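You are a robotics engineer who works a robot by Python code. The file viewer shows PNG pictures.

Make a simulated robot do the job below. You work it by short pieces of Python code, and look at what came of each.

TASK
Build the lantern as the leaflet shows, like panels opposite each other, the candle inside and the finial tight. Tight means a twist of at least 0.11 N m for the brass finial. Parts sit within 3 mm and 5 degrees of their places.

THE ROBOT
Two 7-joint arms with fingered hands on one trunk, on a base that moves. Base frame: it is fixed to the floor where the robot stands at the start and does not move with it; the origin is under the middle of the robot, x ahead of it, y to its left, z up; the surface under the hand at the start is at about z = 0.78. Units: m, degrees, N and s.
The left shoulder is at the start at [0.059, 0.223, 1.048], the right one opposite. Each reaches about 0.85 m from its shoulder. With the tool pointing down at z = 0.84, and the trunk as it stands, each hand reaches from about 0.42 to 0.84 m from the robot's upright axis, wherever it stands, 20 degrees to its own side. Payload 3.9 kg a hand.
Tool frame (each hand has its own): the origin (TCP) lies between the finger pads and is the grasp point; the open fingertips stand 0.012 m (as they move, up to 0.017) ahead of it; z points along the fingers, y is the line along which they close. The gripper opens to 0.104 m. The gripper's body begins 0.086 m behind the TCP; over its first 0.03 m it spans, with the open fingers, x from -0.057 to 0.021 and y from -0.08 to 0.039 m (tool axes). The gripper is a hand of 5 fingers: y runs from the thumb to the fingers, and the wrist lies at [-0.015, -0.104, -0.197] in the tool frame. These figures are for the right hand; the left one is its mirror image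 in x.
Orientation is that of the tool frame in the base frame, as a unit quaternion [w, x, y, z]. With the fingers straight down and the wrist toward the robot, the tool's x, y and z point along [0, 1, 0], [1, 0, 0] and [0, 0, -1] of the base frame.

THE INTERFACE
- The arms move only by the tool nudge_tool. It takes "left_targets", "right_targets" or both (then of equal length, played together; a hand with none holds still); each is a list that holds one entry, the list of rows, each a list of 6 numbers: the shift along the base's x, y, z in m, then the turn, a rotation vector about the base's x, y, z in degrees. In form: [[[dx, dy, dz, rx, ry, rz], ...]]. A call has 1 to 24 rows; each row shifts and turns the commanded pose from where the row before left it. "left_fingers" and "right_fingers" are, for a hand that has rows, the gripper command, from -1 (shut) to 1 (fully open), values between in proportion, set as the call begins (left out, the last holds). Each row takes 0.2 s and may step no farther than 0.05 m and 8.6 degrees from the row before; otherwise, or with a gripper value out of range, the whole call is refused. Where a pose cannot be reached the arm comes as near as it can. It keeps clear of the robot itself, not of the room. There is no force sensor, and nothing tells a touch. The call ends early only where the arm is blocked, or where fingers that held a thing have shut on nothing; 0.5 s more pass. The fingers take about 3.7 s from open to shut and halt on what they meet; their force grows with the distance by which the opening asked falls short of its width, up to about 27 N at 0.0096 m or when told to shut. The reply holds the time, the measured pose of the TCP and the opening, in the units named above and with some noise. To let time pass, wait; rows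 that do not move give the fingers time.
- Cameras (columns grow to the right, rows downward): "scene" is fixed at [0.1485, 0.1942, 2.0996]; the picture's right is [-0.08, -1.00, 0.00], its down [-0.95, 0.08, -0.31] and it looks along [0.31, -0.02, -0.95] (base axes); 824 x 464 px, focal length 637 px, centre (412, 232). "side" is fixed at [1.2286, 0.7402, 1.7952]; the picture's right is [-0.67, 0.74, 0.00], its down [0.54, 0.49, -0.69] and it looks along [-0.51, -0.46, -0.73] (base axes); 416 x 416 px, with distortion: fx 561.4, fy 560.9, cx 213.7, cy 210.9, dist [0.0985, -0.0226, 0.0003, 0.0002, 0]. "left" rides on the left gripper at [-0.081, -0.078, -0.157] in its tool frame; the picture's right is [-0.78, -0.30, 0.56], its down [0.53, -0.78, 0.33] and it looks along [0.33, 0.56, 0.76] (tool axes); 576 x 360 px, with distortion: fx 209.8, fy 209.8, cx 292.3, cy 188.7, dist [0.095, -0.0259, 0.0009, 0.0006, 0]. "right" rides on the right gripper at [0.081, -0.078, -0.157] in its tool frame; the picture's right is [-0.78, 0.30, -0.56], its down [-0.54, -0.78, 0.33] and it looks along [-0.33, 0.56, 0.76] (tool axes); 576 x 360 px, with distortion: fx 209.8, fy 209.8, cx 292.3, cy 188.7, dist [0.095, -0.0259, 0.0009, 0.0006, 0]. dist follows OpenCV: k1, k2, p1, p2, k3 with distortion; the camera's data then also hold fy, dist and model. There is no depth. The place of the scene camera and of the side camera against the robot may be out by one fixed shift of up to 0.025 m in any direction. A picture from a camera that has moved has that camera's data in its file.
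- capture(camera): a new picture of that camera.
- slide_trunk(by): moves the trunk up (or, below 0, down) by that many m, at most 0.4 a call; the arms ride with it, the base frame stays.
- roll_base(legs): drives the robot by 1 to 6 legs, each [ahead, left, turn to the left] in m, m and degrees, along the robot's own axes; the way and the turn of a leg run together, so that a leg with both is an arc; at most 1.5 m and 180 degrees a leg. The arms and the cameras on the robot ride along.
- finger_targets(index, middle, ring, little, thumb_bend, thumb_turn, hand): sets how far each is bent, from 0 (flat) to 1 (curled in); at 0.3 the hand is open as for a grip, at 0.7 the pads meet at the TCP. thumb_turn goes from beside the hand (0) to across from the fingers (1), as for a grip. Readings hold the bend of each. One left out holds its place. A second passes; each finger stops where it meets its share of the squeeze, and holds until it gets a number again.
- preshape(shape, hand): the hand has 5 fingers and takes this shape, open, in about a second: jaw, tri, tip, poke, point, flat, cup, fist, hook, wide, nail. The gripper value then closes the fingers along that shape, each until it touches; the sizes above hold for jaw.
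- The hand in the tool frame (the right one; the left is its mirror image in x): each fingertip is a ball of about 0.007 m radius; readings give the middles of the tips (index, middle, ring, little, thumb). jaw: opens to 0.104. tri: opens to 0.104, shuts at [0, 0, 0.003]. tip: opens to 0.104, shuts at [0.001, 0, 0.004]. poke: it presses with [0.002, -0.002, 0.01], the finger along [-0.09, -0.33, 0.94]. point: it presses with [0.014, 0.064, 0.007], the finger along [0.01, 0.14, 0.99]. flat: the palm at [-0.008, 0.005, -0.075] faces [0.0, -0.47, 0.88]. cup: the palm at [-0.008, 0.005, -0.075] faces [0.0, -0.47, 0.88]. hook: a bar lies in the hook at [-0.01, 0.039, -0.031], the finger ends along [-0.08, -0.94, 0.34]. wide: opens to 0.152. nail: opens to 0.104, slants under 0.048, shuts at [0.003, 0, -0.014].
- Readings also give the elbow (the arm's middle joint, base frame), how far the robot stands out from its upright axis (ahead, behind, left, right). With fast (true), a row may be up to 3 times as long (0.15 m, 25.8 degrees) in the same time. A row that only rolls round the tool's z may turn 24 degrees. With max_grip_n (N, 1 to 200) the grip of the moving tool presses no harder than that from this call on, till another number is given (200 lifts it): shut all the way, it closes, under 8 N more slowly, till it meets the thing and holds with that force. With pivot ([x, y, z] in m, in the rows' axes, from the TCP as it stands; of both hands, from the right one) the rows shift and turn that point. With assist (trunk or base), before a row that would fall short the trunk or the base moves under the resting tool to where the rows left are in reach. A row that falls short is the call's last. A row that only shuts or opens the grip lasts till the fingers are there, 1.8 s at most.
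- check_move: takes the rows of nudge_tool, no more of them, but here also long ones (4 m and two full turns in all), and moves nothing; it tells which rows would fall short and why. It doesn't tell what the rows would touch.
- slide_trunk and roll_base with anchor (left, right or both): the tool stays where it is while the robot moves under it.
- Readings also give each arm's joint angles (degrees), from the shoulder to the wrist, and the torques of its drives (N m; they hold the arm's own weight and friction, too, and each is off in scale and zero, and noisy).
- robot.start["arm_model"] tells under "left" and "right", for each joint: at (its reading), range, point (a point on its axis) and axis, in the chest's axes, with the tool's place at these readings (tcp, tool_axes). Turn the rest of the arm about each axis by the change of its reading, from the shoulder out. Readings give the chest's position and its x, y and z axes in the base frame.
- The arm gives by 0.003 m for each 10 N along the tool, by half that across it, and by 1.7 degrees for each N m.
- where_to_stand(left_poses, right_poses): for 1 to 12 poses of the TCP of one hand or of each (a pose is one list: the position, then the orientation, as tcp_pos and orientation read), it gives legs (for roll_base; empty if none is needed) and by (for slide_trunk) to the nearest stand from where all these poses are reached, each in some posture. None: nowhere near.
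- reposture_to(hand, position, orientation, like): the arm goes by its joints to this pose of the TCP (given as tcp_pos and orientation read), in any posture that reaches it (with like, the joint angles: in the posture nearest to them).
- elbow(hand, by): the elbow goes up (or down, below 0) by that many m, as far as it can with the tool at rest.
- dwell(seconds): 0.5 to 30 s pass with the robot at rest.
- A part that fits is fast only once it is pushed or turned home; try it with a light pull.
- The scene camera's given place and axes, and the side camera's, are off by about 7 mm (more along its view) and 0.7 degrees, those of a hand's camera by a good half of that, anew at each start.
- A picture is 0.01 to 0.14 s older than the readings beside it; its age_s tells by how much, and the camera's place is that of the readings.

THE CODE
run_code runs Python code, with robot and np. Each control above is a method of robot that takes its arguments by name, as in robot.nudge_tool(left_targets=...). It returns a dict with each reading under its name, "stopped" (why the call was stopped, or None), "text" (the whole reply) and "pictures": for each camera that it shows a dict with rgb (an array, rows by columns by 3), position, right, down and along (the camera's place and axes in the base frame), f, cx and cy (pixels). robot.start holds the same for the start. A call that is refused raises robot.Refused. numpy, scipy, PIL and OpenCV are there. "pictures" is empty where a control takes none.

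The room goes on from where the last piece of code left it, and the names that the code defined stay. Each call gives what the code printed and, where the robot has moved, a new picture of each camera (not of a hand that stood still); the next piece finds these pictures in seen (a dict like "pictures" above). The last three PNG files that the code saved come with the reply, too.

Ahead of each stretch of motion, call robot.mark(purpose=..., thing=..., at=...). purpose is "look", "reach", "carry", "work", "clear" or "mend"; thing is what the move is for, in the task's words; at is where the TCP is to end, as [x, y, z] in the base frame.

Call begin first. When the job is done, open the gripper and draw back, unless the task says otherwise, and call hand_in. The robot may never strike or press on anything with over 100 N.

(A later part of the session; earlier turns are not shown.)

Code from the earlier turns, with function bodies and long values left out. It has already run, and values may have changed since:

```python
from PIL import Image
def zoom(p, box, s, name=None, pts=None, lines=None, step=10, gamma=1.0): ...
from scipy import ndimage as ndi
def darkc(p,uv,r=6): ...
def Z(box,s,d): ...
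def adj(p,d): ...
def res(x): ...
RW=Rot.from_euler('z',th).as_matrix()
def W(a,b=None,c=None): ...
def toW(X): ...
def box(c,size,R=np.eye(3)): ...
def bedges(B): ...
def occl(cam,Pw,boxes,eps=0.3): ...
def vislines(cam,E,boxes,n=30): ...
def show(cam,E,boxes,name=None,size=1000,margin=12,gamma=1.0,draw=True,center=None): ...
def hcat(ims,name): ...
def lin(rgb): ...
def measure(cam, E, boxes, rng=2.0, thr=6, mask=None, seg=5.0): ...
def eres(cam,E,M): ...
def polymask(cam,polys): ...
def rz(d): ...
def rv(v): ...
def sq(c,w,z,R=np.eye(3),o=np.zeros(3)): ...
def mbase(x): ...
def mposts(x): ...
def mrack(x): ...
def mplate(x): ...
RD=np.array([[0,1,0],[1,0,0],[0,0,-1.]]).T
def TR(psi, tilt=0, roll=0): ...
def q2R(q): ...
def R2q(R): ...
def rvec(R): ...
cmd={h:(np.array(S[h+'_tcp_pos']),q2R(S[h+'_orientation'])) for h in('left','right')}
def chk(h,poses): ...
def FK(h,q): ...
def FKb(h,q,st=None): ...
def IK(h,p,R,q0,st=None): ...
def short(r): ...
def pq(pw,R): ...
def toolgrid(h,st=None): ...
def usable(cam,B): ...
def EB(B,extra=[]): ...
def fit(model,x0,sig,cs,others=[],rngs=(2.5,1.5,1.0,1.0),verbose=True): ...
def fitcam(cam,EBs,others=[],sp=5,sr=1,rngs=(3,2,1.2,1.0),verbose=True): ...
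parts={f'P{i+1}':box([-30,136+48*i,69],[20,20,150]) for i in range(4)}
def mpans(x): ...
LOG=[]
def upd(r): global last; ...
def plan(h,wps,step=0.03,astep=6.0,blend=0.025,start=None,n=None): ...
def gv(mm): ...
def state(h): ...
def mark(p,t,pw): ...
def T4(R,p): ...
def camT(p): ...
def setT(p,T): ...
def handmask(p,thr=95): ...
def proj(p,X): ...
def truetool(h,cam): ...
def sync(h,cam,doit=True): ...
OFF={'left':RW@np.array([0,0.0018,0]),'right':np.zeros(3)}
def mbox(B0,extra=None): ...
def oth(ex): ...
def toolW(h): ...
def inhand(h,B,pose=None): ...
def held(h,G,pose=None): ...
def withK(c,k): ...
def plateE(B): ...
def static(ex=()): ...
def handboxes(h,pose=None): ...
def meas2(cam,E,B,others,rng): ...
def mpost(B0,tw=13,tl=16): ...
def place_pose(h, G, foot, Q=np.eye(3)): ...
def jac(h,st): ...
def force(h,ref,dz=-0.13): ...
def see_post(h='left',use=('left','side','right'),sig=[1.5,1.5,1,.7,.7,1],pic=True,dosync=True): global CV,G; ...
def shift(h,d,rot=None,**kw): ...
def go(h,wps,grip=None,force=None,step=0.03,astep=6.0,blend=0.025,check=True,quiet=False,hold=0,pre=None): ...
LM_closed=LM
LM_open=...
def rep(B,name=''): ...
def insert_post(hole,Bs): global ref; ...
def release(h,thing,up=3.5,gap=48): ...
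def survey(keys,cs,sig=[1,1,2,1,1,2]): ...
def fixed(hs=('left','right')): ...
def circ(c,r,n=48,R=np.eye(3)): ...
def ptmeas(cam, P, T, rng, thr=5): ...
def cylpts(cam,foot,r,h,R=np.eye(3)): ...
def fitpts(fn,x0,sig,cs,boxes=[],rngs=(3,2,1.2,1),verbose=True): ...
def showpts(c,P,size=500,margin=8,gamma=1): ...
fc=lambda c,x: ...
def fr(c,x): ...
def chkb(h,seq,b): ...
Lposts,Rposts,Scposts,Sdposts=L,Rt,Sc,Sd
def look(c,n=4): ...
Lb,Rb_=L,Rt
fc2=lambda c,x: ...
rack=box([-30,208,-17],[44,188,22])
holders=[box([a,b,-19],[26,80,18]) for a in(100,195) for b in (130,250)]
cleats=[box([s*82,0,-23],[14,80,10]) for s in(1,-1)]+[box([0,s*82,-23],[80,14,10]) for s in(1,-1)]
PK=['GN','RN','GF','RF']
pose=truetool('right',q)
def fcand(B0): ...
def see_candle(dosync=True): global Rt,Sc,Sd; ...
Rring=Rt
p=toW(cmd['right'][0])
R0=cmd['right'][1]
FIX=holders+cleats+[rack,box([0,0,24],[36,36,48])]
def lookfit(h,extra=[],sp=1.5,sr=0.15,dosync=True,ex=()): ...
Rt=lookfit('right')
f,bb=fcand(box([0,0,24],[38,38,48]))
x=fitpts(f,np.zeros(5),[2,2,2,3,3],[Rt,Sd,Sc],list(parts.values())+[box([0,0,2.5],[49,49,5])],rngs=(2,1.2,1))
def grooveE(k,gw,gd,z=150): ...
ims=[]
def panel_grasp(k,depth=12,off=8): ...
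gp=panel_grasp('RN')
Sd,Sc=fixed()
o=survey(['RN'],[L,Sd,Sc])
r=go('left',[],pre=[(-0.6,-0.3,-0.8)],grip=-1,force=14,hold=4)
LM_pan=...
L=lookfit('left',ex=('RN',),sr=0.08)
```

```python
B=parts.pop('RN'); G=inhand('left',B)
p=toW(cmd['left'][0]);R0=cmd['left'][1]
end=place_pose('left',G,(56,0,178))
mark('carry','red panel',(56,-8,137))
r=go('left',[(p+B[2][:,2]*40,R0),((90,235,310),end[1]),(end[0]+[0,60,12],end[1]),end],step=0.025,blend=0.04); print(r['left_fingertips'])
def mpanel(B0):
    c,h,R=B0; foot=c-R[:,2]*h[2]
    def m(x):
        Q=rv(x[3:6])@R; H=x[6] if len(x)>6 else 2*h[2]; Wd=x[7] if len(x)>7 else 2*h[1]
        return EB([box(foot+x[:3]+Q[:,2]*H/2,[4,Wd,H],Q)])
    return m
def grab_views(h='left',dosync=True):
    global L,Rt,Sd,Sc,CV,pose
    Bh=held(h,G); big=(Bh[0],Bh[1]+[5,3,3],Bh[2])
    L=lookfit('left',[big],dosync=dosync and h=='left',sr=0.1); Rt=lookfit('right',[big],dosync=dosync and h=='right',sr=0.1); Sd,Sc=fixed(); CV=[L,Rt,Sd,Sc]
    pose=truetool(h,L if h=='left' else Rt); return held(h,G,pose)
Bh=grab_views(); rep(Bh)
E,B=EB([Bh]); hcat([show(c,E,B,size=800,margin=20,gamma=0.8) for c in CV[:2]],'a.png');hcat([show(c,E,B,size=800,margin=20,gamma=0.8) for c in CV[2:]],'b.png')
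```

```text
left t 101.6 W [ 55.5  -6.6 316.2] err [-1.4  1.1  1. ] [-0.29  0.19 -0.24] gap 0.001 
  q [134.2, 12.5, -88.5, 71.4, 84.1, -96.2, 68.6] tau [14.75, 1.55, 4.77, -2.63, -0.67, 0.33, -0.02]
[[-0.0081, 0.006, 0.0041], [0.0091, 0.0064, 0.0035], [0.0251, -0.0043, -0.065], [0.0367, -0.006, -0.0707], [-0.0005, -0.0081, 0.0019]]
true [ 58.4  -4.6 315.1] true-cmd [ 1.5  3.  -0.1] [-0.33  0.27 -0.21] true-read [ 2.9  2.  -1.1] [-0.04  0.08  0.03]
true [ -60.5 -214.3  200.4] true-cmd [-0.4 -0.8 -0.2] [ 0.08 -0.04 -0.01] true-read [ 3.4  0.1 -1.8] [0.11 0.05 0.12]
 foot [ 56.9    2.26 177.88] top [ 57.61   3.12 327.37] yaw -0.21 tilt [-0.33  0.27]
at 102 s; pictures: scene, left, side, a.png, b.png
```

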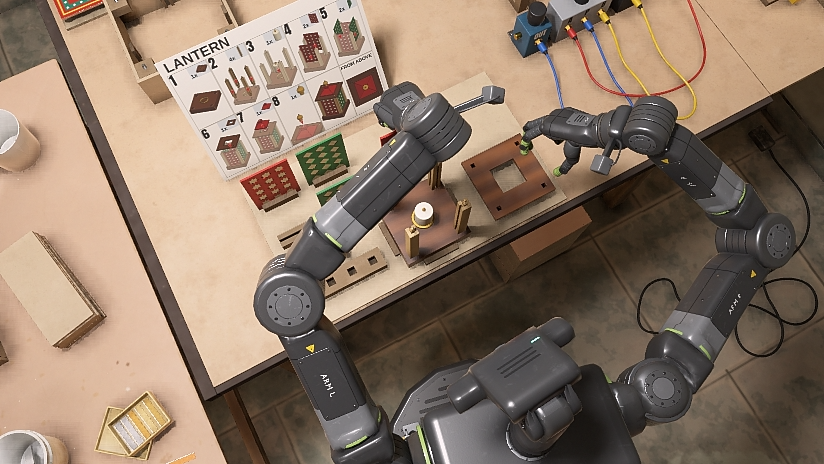

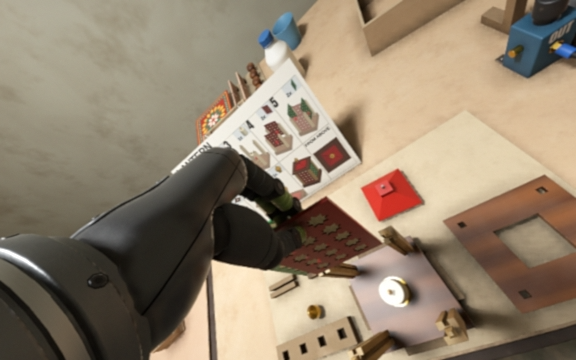

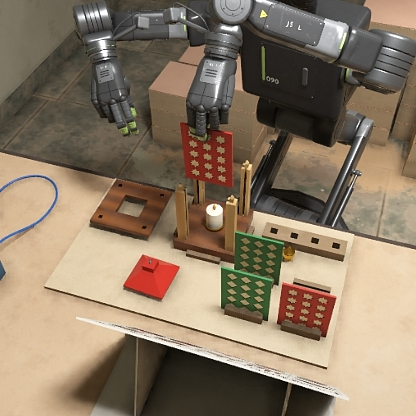

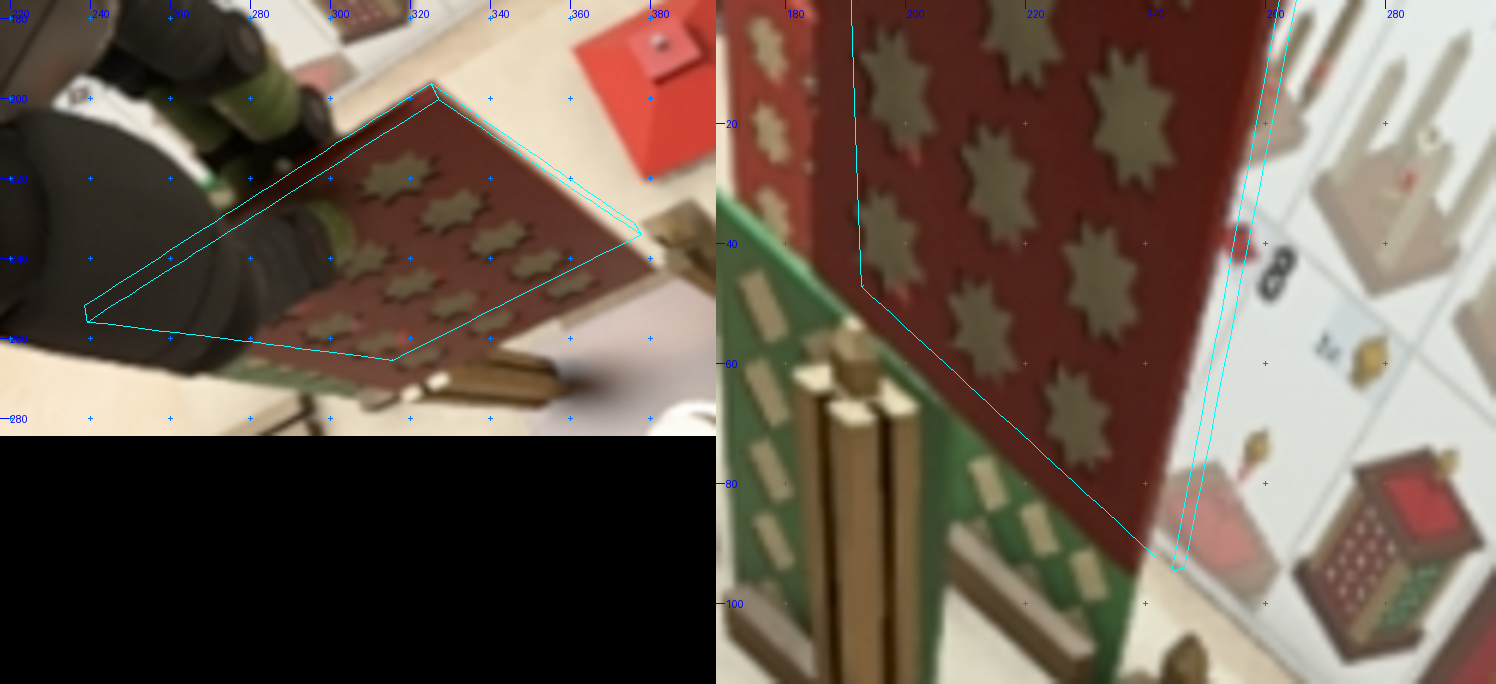

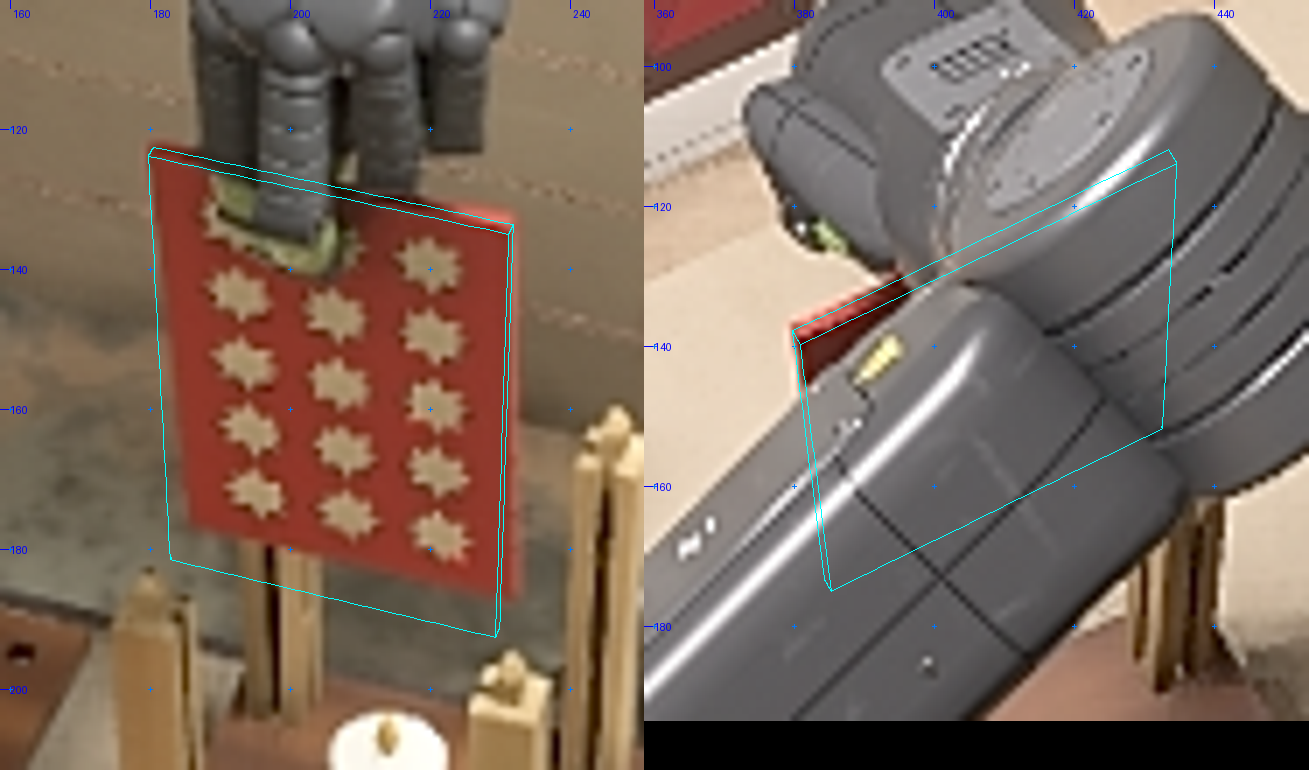

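```python
def colmap(c,col):
    g=c['rgb'].astype(float)+4
    v=(g[...,0]/np.maximum(g[...,1],g[...,2])-1.5)/0.3 if col=='R' else (g[...,1]/g[...,0]-1.0)/0.12
    return np.clip(v,0,1)
def coarse_panel(Bh,pose,col,cs):
    c,h,R=Bh; piv=toW(pose[0]); cm=[colmap(q,col) for q in cs]
    def ringpts(d):
        P=[[0,s*(h[1]+d),z] for s in(1,-1) for z in np.linspace(-70,50,12)]+[[0,y,-h[2]-d*1.5] for y in np.linspace(-45,45,14)]
        return np.array(P,float)
    Pi,Po=ringpts(-3),ringpts(4); best=None
    for t in np.arange(-11,11.1,0.75):
        for yw in np.arange(-7.5,7.6,1.5):
            for ro in(-2.4,-1.2,0,1.2,2.4):
                Q=R@rv([ro,t,yw])@R.T; cc=piv+Q@(c-piv); RR=Q@R; s=-0.002*(abs(t)+abs(yw)+abs(ro))
                PP=W(cc+np.vstack([Pi,Po])@RR.T)
                for q,m in zip(cs,cm):
                    uv=proj(q,PP); v=ndi.map_coordinates(m,[uv[:,1],uv[:,0]],order=1); s+=v[:len(Pi)].mean()-v[len(Pi):].mean()
                if best is None or s>best[0]: best=(s,(cc,h,RR),(ro,t,yw))
    print('coarse',best[0],best[2]); return best[1]
def corners(B):
    c,h,R=B; return [c+R@np.array([0,s*h[1],-h[2]]) for s in(1,-1)]
def see_panel(col,dosync=True,coarse=True,free=False,pic=True):
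    Bh=grab_views('left',dosync); rep(Bh,'pred')
    if coarse: Bh=coarse_panel(Bh,pose,col,CV[:3])
    m=mpanel(Bh); x0=[0]*6+([149.5,100] if free else []); sg=[3,3,1.5,2,2,2]+([2,1] if free else [])
    x=fit(m,x0,sg,CV[:3],oth([]),rngs=(2.5,2,1.5,1,1)); E,B=m(x); rep(B[0],'seen'); print('corners',np.round(corners(B[0]),2).tolist())
    if pic: hcat([show(c,E,B+oth([]),size=650,margin=15,gamma=0.8) for c in CV[:3]],'a.png')
    return B[0]
Bs=see_panel('R',free=True)
```

```text
true [ 58.4  -4.6 315.1] true-cmd [0. 0. 0.] [-0.    0.01 -0.  ] true-read [ 2.9  2.  -1.1] [-0.04  0.09  0.03]
true [ -60.5 -214.4  200.4] true-cmd [-0.4 -0.9 -0.2] [ 0.08 -0.04 -0.01] true-read [ 3.4  0.1 -1.8] [0.11 0.05 0.12]
pred foot [ 56.91   2.27 177.92] top [ 57.63   3.13 327.41] yaw -0.21 tilt [-0.33  0.28]
coarse 2.206291887557226 (1.2, np.float64(4.75), np.float64(0.0))
fit [ -0.86  -1.51   1.73  -0.47   0.45  -0.25 147.49  99.42] sd [0.14 0.2  0.26 0.15 0.3  0.18 1.17 0.3 ] n [36, 46, 26] rms [0.18, 0.24, 0.27]
seen foot [ 44.71   3.67 180.42] top [ 58.77   2.53 327.23] yaw -0.48 tilt [0.44 5.47]
corners [[45.16, 53.38, 180.76], [44.27, -46.04, 180.08]]
at 102 s; pictures: a.png
```

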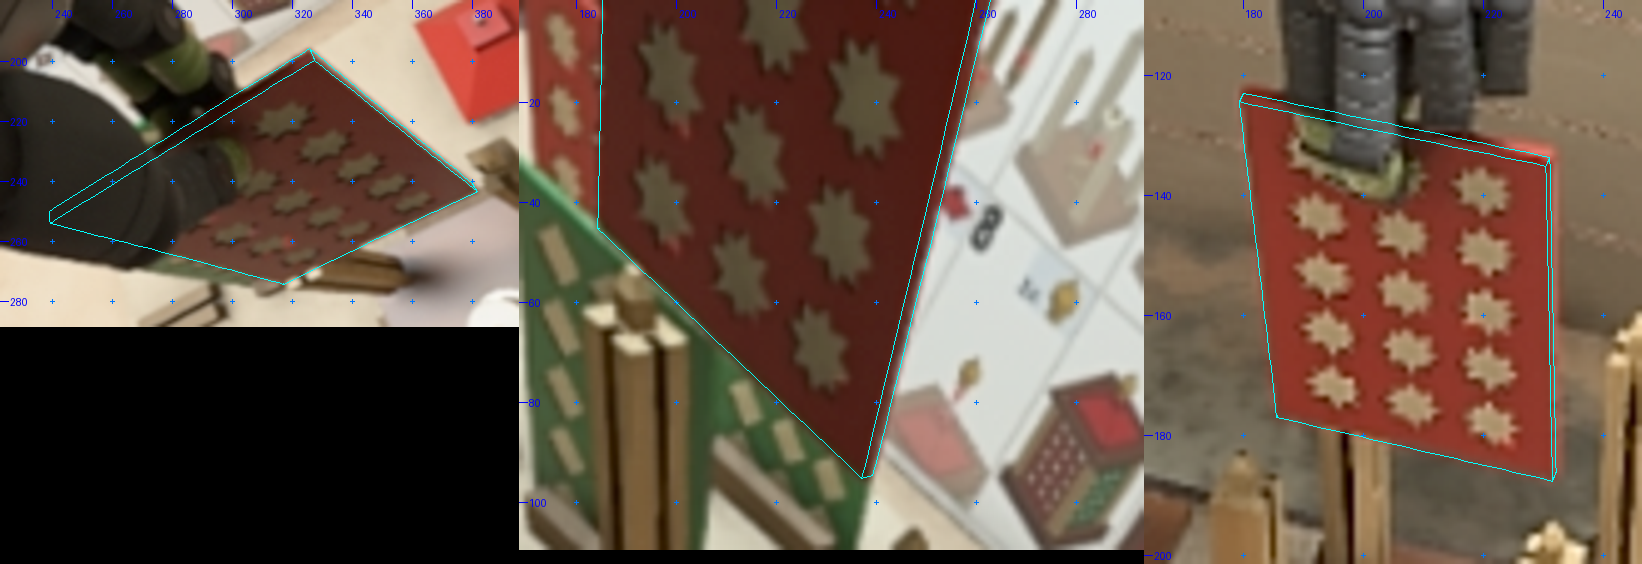

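```python
_usable=usable
def usable(cam,B):
    c,h,R=B
    if h[0]>2.5: return _usable(cam,B)
    o=(toW(cam['position'])-c)@R; ok=[]; base=_usable(cam,B); i=0
    for ax in range(3):
        oo=[j for j in range(3) if j!=ax]
        for s1 in(-1,1):
            for s2 in(-1,1):
                v=[s1*o[oo[0]]>h[oo[0]],s2*o[oo[1]]>h[oo[1]]]
                istop=(oo[1]==2 and s2>0)
                if istop and c[2]<100: ok.append(base[i])
                else: ok.append(v[0]!=v[1])
                i+=1
    return ok
m=mpanel(Bs)
cs=[dict(c) for c in CV[:3]]; cs[2]['occ']=[]; cs[2]['mask']=polymask(cs[2],[[(186,100),(186,135),(200,143),(210,140),(221,130),(231,124),(231,100)]])
for sel in([0,1,2],[0,1],[0,2],[1,2]):
    x=fit(m,[0]*6+[149,100],[3,3,3,2,2,2,3,1],[cs[i] for i in sel],oth([]),rngs=(2,1.5,1,1)); E,B=m(x); rep(B[0],'seen'); print('corners',np.round(corners(B[0]),2).tolist())
    if len(sel)==3: Bs=B[0]; hcat([show(c,E,B+oth([]),size=750,margin=6,gamma=0.8) for c in CV[:3]],'a.png')
```

```text
fit [ -0.05  -0.06   0.11  -0.06   0.1    0.04 146.96  99.36] sd [0.14 0.2  0.25 0.1  0.11 0.18 0.48 0.3 ] n [32, 46, 27] rms [0.18, 0.26, 0.25]
seen foot [ 44.66   3.61 180.52] top [ 58.94   2.65 326.79] yaw -0.45 tilt [0.37 5.57]
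corners [[45.08, 53.29, 180.81], [44.25, -46.07, 180.24]]
fit [  0.34   0.66  -0.55  -0.19   0.35  -0.43 146.5  100.68] sd [0.14 0.22 0.27 0.17 0.29 0.2  1.08 0.45] n [32, 44] rms [0.12, 0.15]
seen foot [ 45.05   4.33 179.86] top [ 59.9    3.58 325.61] yaw -0.93 tilt [0.29 5.82]
corners [[45.89, 54.67, 180.04], [44.22, -46.0, 179.69]]
fit [ -0.07  -0.28   0.89  -0.15   0.13  -0.37 146.6   99.12] sd [0.1  0.2  0.32 0.12 0.11 0.18 0.51 0.26] n [31, 27] rms [0.09, 0.16]
seen foot [ 44.65   3.39 181.31] top [ 58.94   2.56 327.21] yaw -0.86 tilt [0.32 5.6 ]
corners [[45.42, 52.94, 181.52], [43.88, -46.16, 181.11]]
fit [ -0.64  -0.61   0.29   0.    -0.07  -0.36 146.06  99.92] sd [0.2  0.24 0.2  0.23 0.37 0.28 1.22 0.41] n [44, 27] rms [0.16, 0.27]
seen foot [ 44.07   3.06 180.7 ] top [ 57.82   1.83 326.11] yaw -0.84 tilt [0.48 5.4 ]
corners [[44.84, 53.01, 181.05], [43.3, -46.9, 180.35]]
at 102 s; pictures: a.png
```

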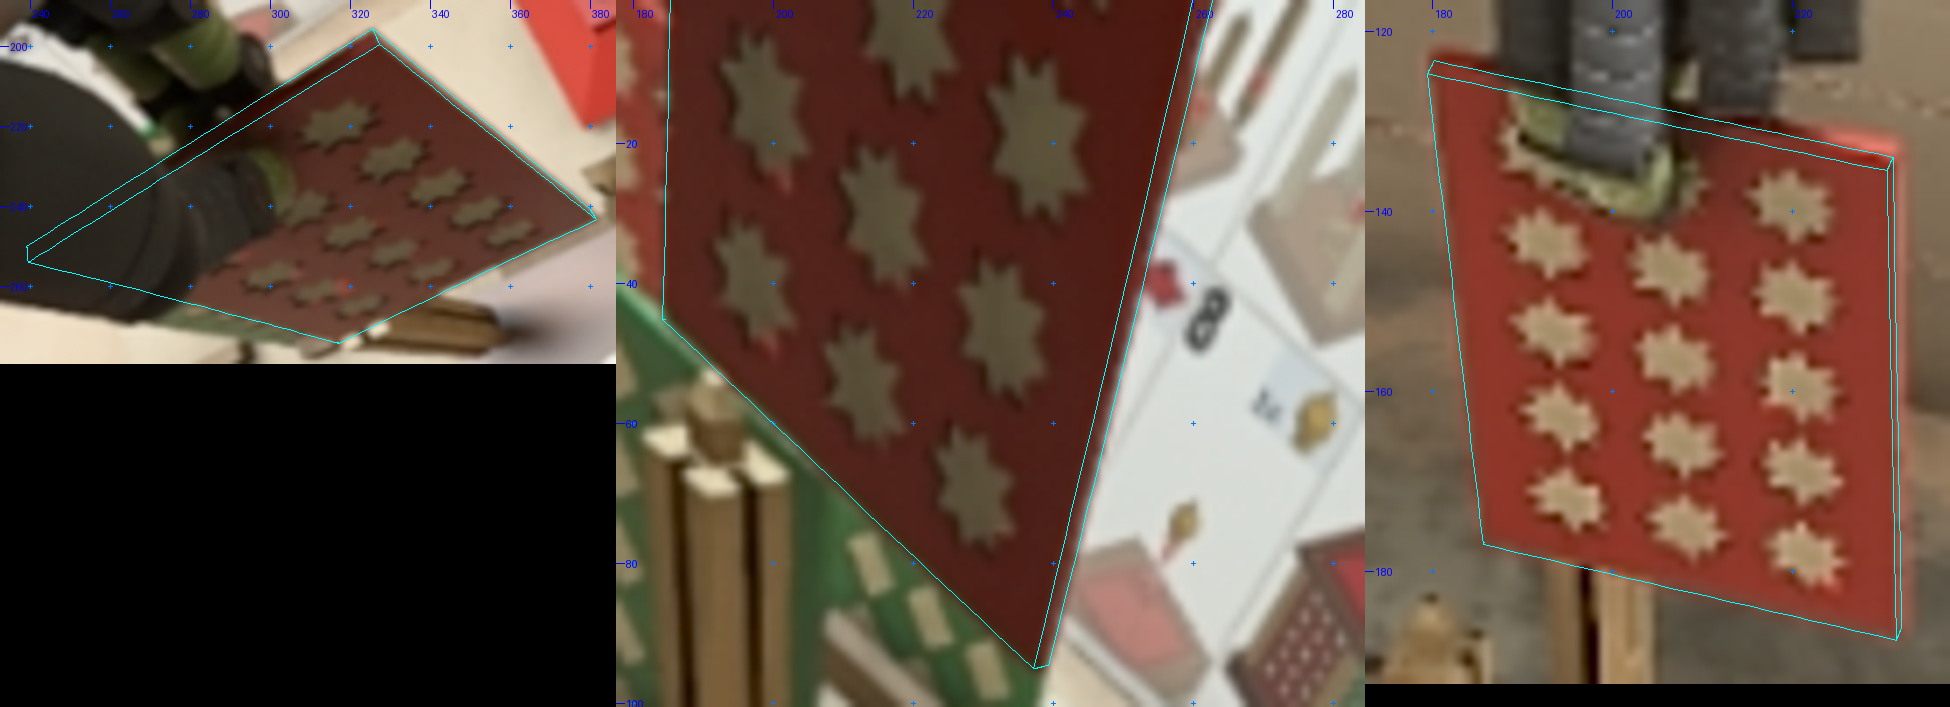

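```python
def setH(B,H=148.0,Wd=100.0):
    c,h,R=B; f=c-R[:,2]*h[2]; return box(f+R[:,2]*H/2,[4,Wd,H],R)
Bs=setH(Bs); Bs=(Bs[0],Bs[1],rz(-0.25)@Bs[2]); G=inhand('left',Bs); print(G)
r=go('left',[place_pose('left',G,(56,0,172)),place_pose('left',G,(56,0,159))],step=0.008,astep=2.5,blend=0.004)
Bs=see_panel('R'); G=inhand('left',Bs)
o=survey(['FL','FR'],[dict(c,occ=c['occ']+[Bs]) for c in CV[:3]],sig=[.3,.3,.3,1,1,2])
```

```text
(array([ 8.0721, -6.4298, 60.9263]), array([ 2., 50., 74.]), array([[-0.0057,  0.9999, -0.0126],
       [ 0.9955,  0.0069,  0.0945],
       [ 0.0946, -0.012 , -0.9954]]))
left t 103.2 W [ 54.8 -10.9 294.7] err [-1.9 -3.6  0.3] [0.33 0.28 0.31] gap 0.001 
  q [133.9, 14.2, -91.1, 80.0, 80.0, -93.5, 76.3] tau [14.57, 1.3, 5.3, -2.7, -0.74, 0.16, 0.05]
true [ 55.9  -8.7 293.9] true-cmd [-0.8 -1.4 -0.4] [0.29 0.24 0.32] true-read [ 1.2  2.2 -0.7] [-0.04 -0.05  0.01]
true [ -60.3 -214.3  200.2] true-cmd [-0.2 -0.8 -0.4] [ 0.07 -0.03  0.  ] true-read [ 3.4  0.2 -1.8] [0.1  0.07 0.14]
pred foot [ 54.65  -0.71 158.63] top [ 55.26  -1.45 306.62] yaw 0.32 tilt [0.29 0.24]
coarse 2.3290582449774178 (0, np.float64(0.25), np.float64(0.0))
fit [-0.3   0.21 -0.1   0.02  0.08  0.11] sd [0.12 0.17 0.23 0.09 0.07 0.1 ] n [32, 49, 28] rms [0.16, 0.11, 0.34]
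seen foot [ 53.76  -0.5  158.53] top [ 55.22  -1.3  306.52] yaw 0.43 tilt [0.31 0.57]
corners [[53.39, 49.5, 158.8], [54.13, -50.5, 158.26]]
FL foot [56.38 56.6   0.24] top [ 55.88  55.86 150.24] yaw -2.18 tilt [ 0.28 -0.19]
FR foot [ 56.74 -55.38  -0.12] top [ 55.57 -56.02 149.88] yaw -0.28 tilt [ 0.24 -0.45]
at 103 s; pictures: scene, left, side, a.png
```

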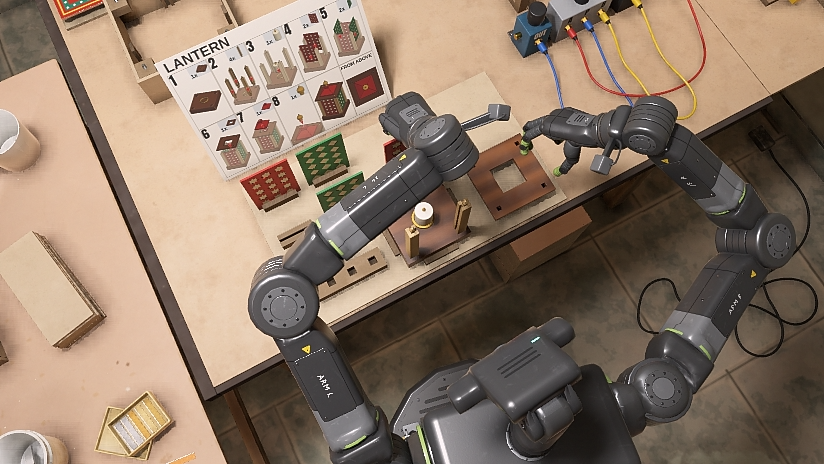

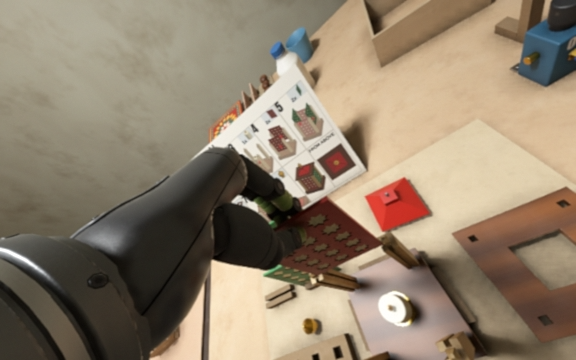

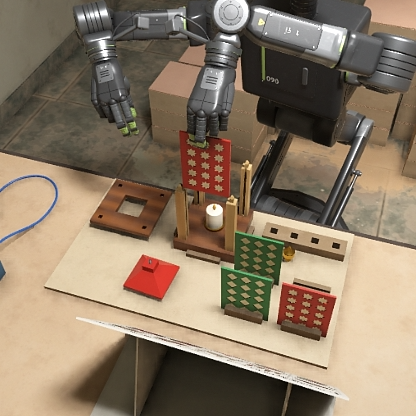

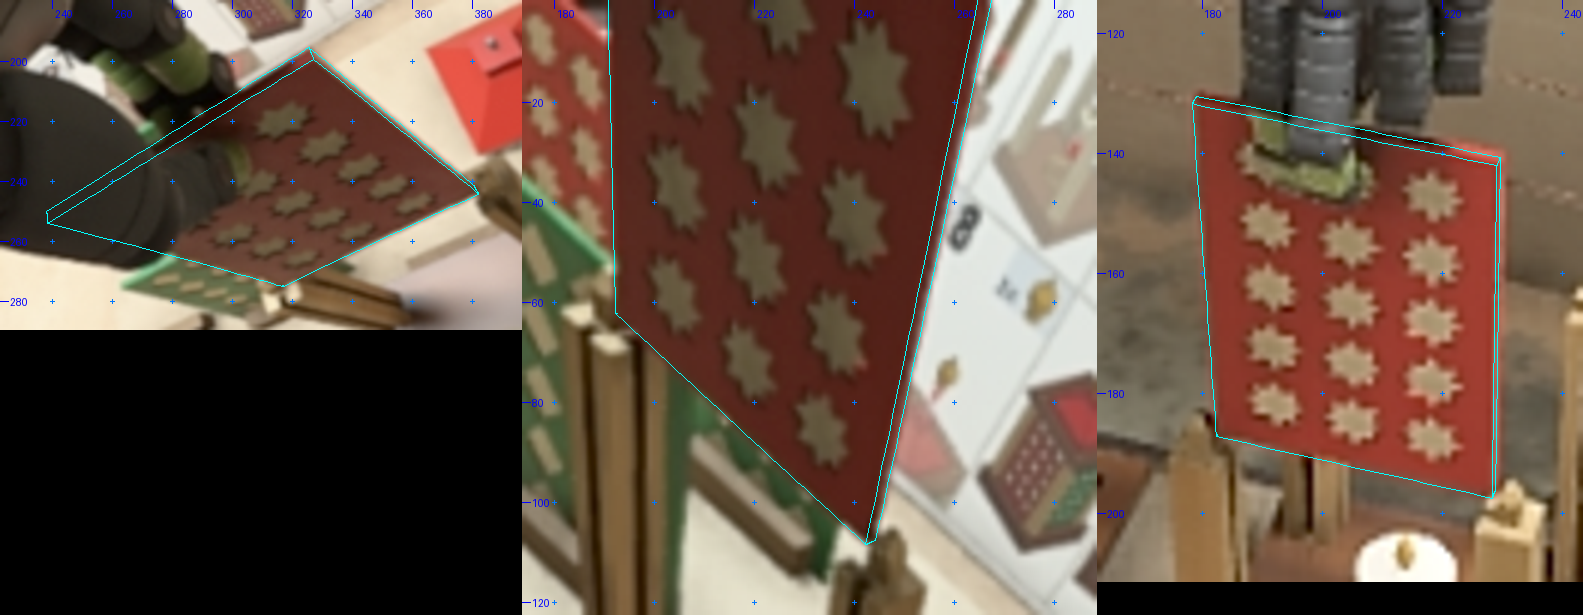

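```python
shift('left',(2.05,0.4,-5.5),rot=(0,0,-0.3),step=0.004)
Bs=see_panel('R',coarse=False); G=inhand('left',Bs)
```

```text
left t 104.1 W [ 56.3 -10.1 289.7] err [-1.7 -1.8  1.2] [-0.16 -0.24 -0.29] gap 0.0009 
  q [133.3, 14.7, -91.3, 80.8, 79.2, -92.7, 76.4] tau [14.47, 1.77, 5.16, -2.69, -0.86, 0.31, 0.04]
true [ 56.3  -8.2 289.2] true-cmd [-1.7  0.1  0.8] [-0.14 -0.72 -0.24] true-read [ 0.   1.9 -0.5] [ 0.02 -0.48  0.05]
true [ -60.2 -214.1  200.1] true-cmd [-0.1 -0.6 -0.4] [ 0.04 -0.03 -0.01] true-read [ 3.5  0.4 -2. ] [0.07 0.06 0.13]
pred foot [ 55.93  -0.35 153.78] top [ 55.51  -0.8  301.78] yaw -0.11 tilt [ 0.17 -0.16]
fit [ 0.64 -3.68 -0.2  -1.41 -0.39 -1.43] sd [0.21 0.25 0.31 0.15 0.13 0.19] n [27, 43, 28] rms [0.48, 0.29, 0.26]
seen foot [ 56.56  -4.03 153.58] top [ 55.19  -0.81 301.54] yaw -1.53 tilt [-1.25 -0.53]
corners [[57.91, 45.94, 152.5], [55.22, -54.0, 154.65]]
at 104 s; pictures: scene, left, side, a.png
```

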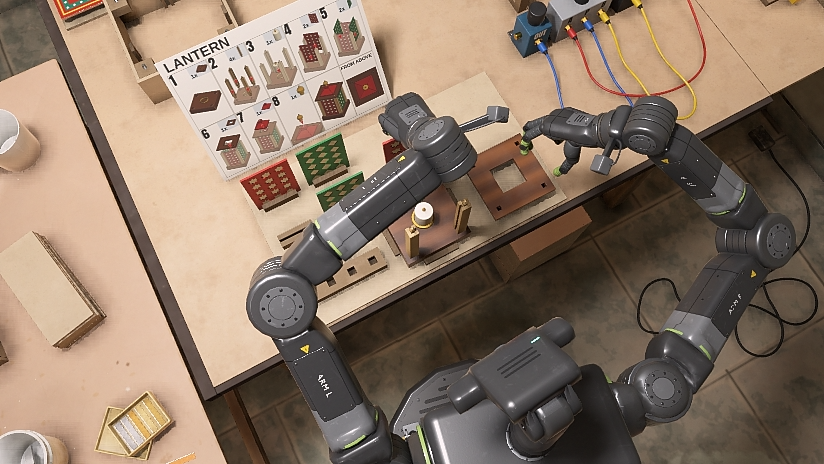

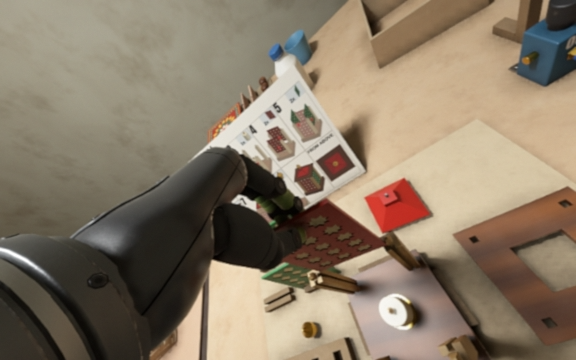

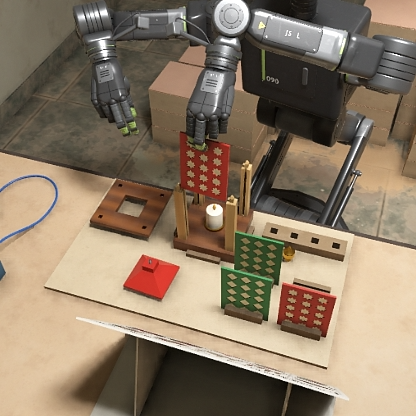

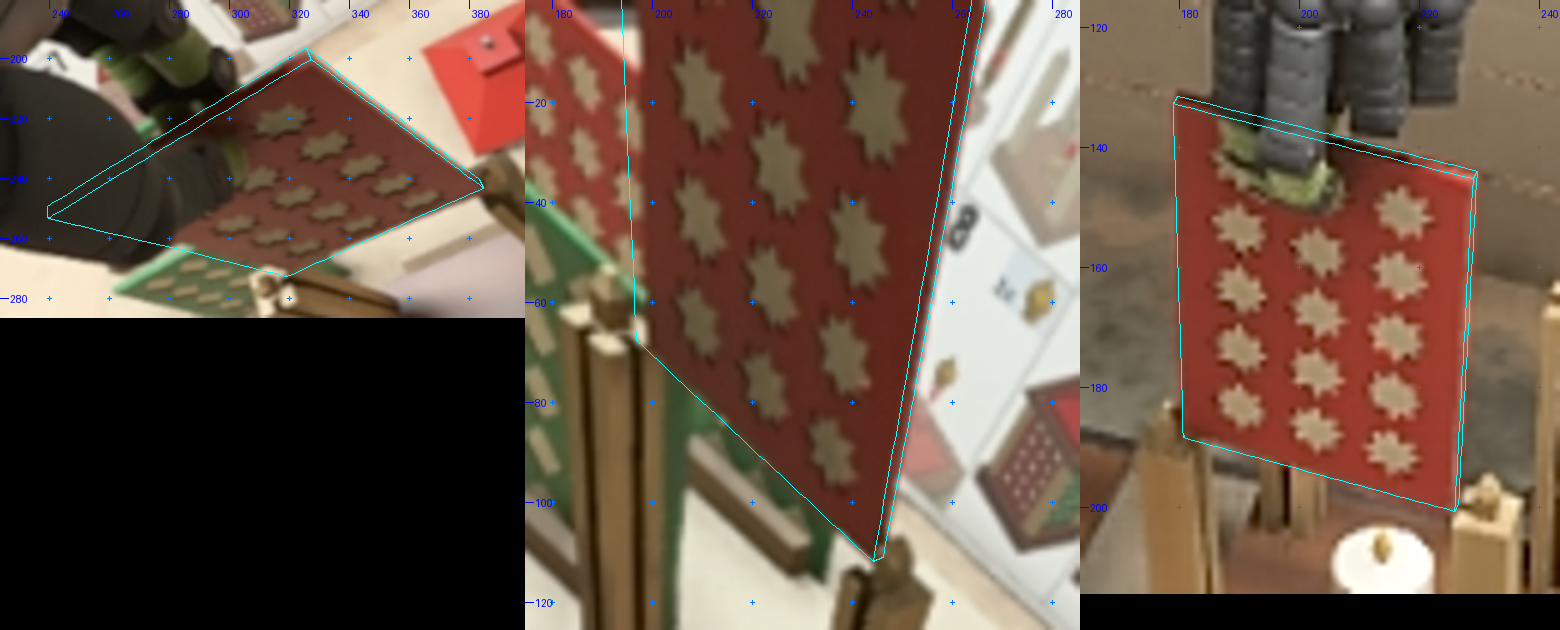

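```python
for l in LOG[-4:]: print(l['time_s'],l['left_fingertips'],l['left_bend'])
Bs=see_panel('R'); G=inhand('left',Bs); print(G)
o=survey(['FL','FR','NL','NR'],[dict(c,occ=c['occ']+[Bs]) for c in CV[1:3]],sig=[.3,.3,.3,1,1,2])
def cornerpics(pts,cs,B=None,name='b.png',size=480):
    rows=[]
    for pt in pts:
        cen=[np.array(pt)+[sa*16,sb*16,z] for sa in(1,-1) for sb in(1,-1) for z in(-8,22)]
        E=sum([sq(parts[k][0],20,150) for k in('FL','FR','NL','NR')],[])+(bedges(B) if B else [])
        rows.append([show(c,E,oth([])+([B] if B else []),size=size,margin=2,center=cen,gamma=0.75).resize((size,size)) for c in cs])
    o=Image.new('RGB',(size*len(cs),size*len(pts)))
    for i,r in enumerate(rows):
        for j,im in enumerate(r): o.paste(im,(j*size,i*size))
    o.save(name)
cornerpics([(56,56,150),(56,-56,150)],CV[:3],Bs)
```

```text
96.3 [[-0.0087, 0.0062, 0.004], [0.008, 0.0065, 0.0032], [0.0251, -0.0067, -0.0582], [0.0373, -0.0083, -0.0658], [-0.0005, -0.0081, 0.0019]] [0.7, 0.7, 0.97, 0.98, 0.69, 1.0]
101.6 [[-0.0081, 0.006, 0.0041], [0.0091, 0.0064, 0.0035], [0.0251, -0.0043, -0.065], [0.0367, -0.006, -0.0707], [-0.0005, -0.0081, 0.0019]] [0.7, 0.7, 1.0, 1.0, 0.69, 1.0]
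103.2 [[-0.0081, 0.006, 0.0041], [0.0091, 0.0064, 0.0035], [0.0251, -0.0043, -0.065], [0.0367, -0.006, -0.0707], [-0.0005, -0.0081, 0.0019]] [0.7, 0.7, 1.0, 1.0, 0.69, 1.0]
104.1 [[-0.0111, 0.0053, 0.004], [0.008, 0.0063, 0.0032], [0.0251, -0.0043, -0.065], [0.0367, -0.006, -0.0707], [-0.0005, -0.0081, 0.0019]] [0.7, 0.7, 1.0, 1.0, 0.69, 1.0]
true [ 56.3  -8.2 289.3] true-cmd [-0. -0.  0.] [ 0.   -0.    0.01] true-read [-0.   1.9 -0.4] [ 0.02 -0.49  0.06]
true [ -60.2 -214.1  200.1] true-cmd [-0.1 -0.6 -0.5] [ 0.05 -0.03 -0.01] true-read [ 3.5  0.4 -2. ] [0.08 0.06 0.13]
pred foot [ 56.52  -4.04 153.61] top [ 55.14  -0.82 301.57] yaw -1.53 tilt [-1.25 -0.54]
coarse 2.421159863042303 (-1.2, np.float64(0.25), np.float64(-3.0))
fit [0.13 1.25 0.53 1.14 0.31 0.53] sd [0.11 0.2  0.22 0.13 0.11 0.12] n [22, 51, 28] rms [0.32, 0.23, 0.29]
seen foot [ 56.29  -5.55 154.09] top [ 56.48  -2.22 302.05] yaw -4.01 tilt [-1.29  0.08]
corners [[59.78, 44.31, 152.96], [52.79, -55.42, 155.22]]
(array([ 4.9506, -6.1786, 60.8366]), array([ 2., 50., 74.]), array([[-0.0717,  0.9973,  0.0126],
       [ 0.9921,  0.07  ,  0.1044],
       [ 0.1032,  0.02  , -0.9945]]))
FL foot [55.91 56.1   0.26] top [ 55.5   55.96 150.26] yaw -1.08 tilt [ 0.05 -0.16]
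FR foot [ 57.   -55.2   -0.11] top [ 57.36 -57.7  149.87] yaw 1.84 tilt [0.95 0.14]
NL foot [-56.24  55.8    0.06] top [-56.29  55.7  150.06] yaw -1.78 tilt [ 0.03 -0.02]
NR foot [-55.88 -55.94  -0.  ] top [-56.   -55.86 150.  ] yaw -2.36 tilt [-0.03 -0.05]
at 104 s; pictures: a.png, b.png
```

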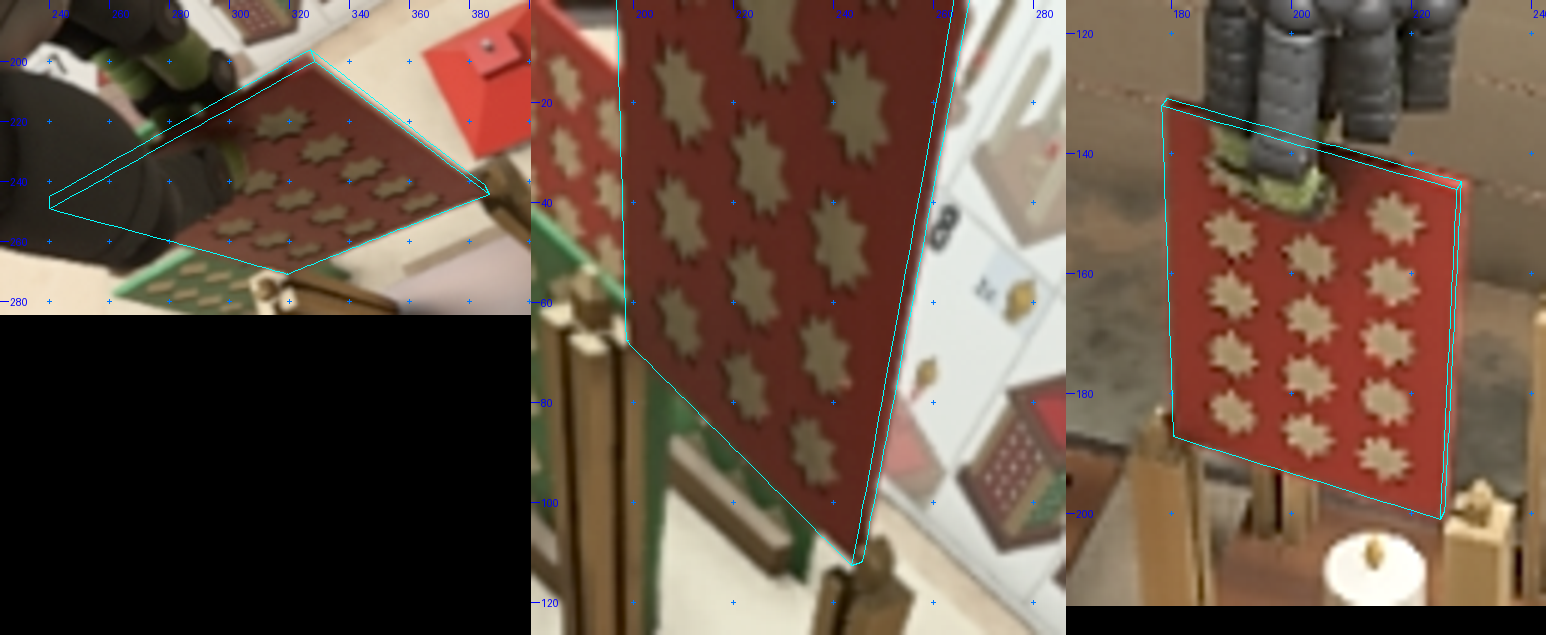

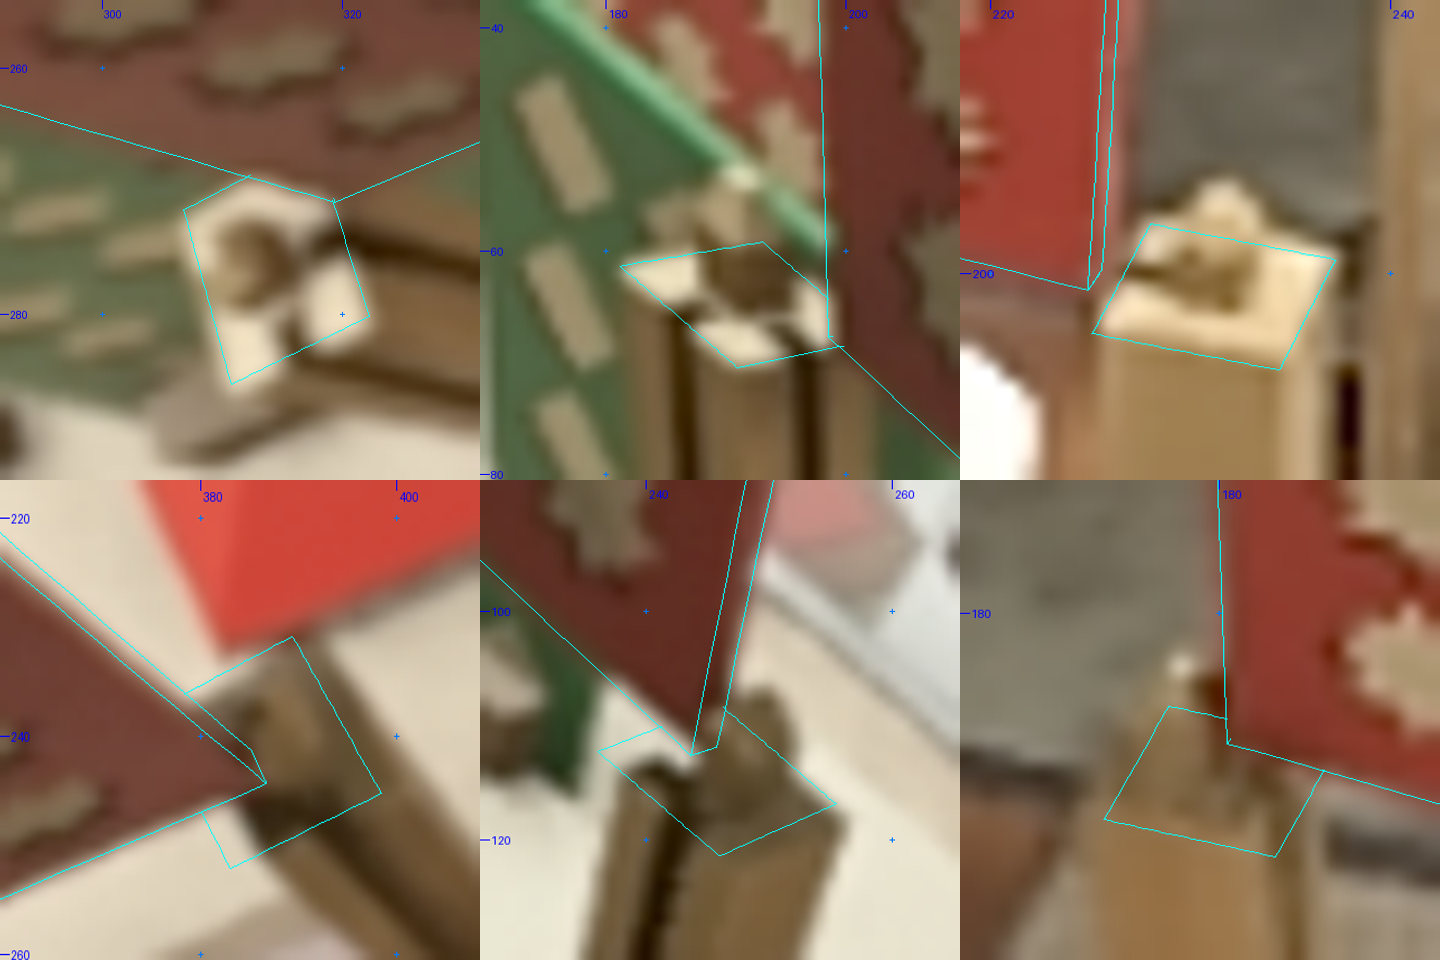

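```python
r=go('left',[place_pose('left',G,(55.8,0,154))],step=0.004,astep=2.0); print(r['left_fingertips'])
Bs=see_panel('R'); G=inhand('left',Bs)
o=survey(['FL','FR'],[dict(c,occ=c['occ']+[Bs]) for c in CV[1:3]],sig=[.3,.3,.3,1,1,2])
cornerpics([(56,56,150),(56,-56,150)],CV[:3],Bs)
```

```text
left t 105.3 W [ 54.8  -7.5 289.7] err [-1.2 -1.8  0.6] [0.04 0.6  0.03] gap 0.0009 
  q [133.9, 12.8, -92.2, 79.3, 79.2, -95.7, 78.9] tau [15.08, 1.1, 4.78, -3.31, -0.85, 0.14, 0.01]
[[-0.0111, 0.0053, 0.004], [0.0085, 0.0058, 0.0034], [0.0251, -0.0043, -0.065], [0.0367, -0.006, -0.0707], [-0.0005, -0.0081, 0.0019]]
true [ 57.6  -6.1 287.8] true-cmd [ 1.6 -0.4 -1.2] [0.1  0.48 0.17] true-read [ 2.8  1.4 -1.8] [ 0.06 -0.12  0.14]
true [ -60.4 -214.3  200.3] true-cmd [-0.3 -0.8 -0.3] [ 0.06 -0.04 -0.02] true-read [ 3.5  0.3 -1.8] [0.09 0.06 0.12]
pred foot [ 56.25  -0.18 152.78] top [ 57.49  -0.44 300.78] yaw 0.17 tilt [0.1  0.48]
coarse 2.2338560015265907 (0, np.float64(-0.5), np.float64(0.0))
fit [-0.96 -0.21  0.34 -0.51 -0.26  0.37] sd [0.12 0.17 0.28 0.09 0.07 0.1 ] n [31, 47, 28] rms [0.11, 0.14, 0.34]
seen foot [ 56.46  -0.38 153.12] top [ 55.73   0.67 301.11] yaw 0.54 tilt [-0.41 -0.28]
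corners [[56.0, 49.61, 152.76], [56.93, -50.38, 153.48]]
FL foot [55.96 56.21  0.31] top [ 55.58  55.87 150.31] yaw -1.39 tilt [ 0.13 -0.14]
FR foot [ 56.43 -55.55  -0.05] top [ 55.89 -55.51 149.95] yaw 1.04 tilt [-0.02 -0.21]
at 105 s; pictures: scene, left, side, a.png, b.png
```

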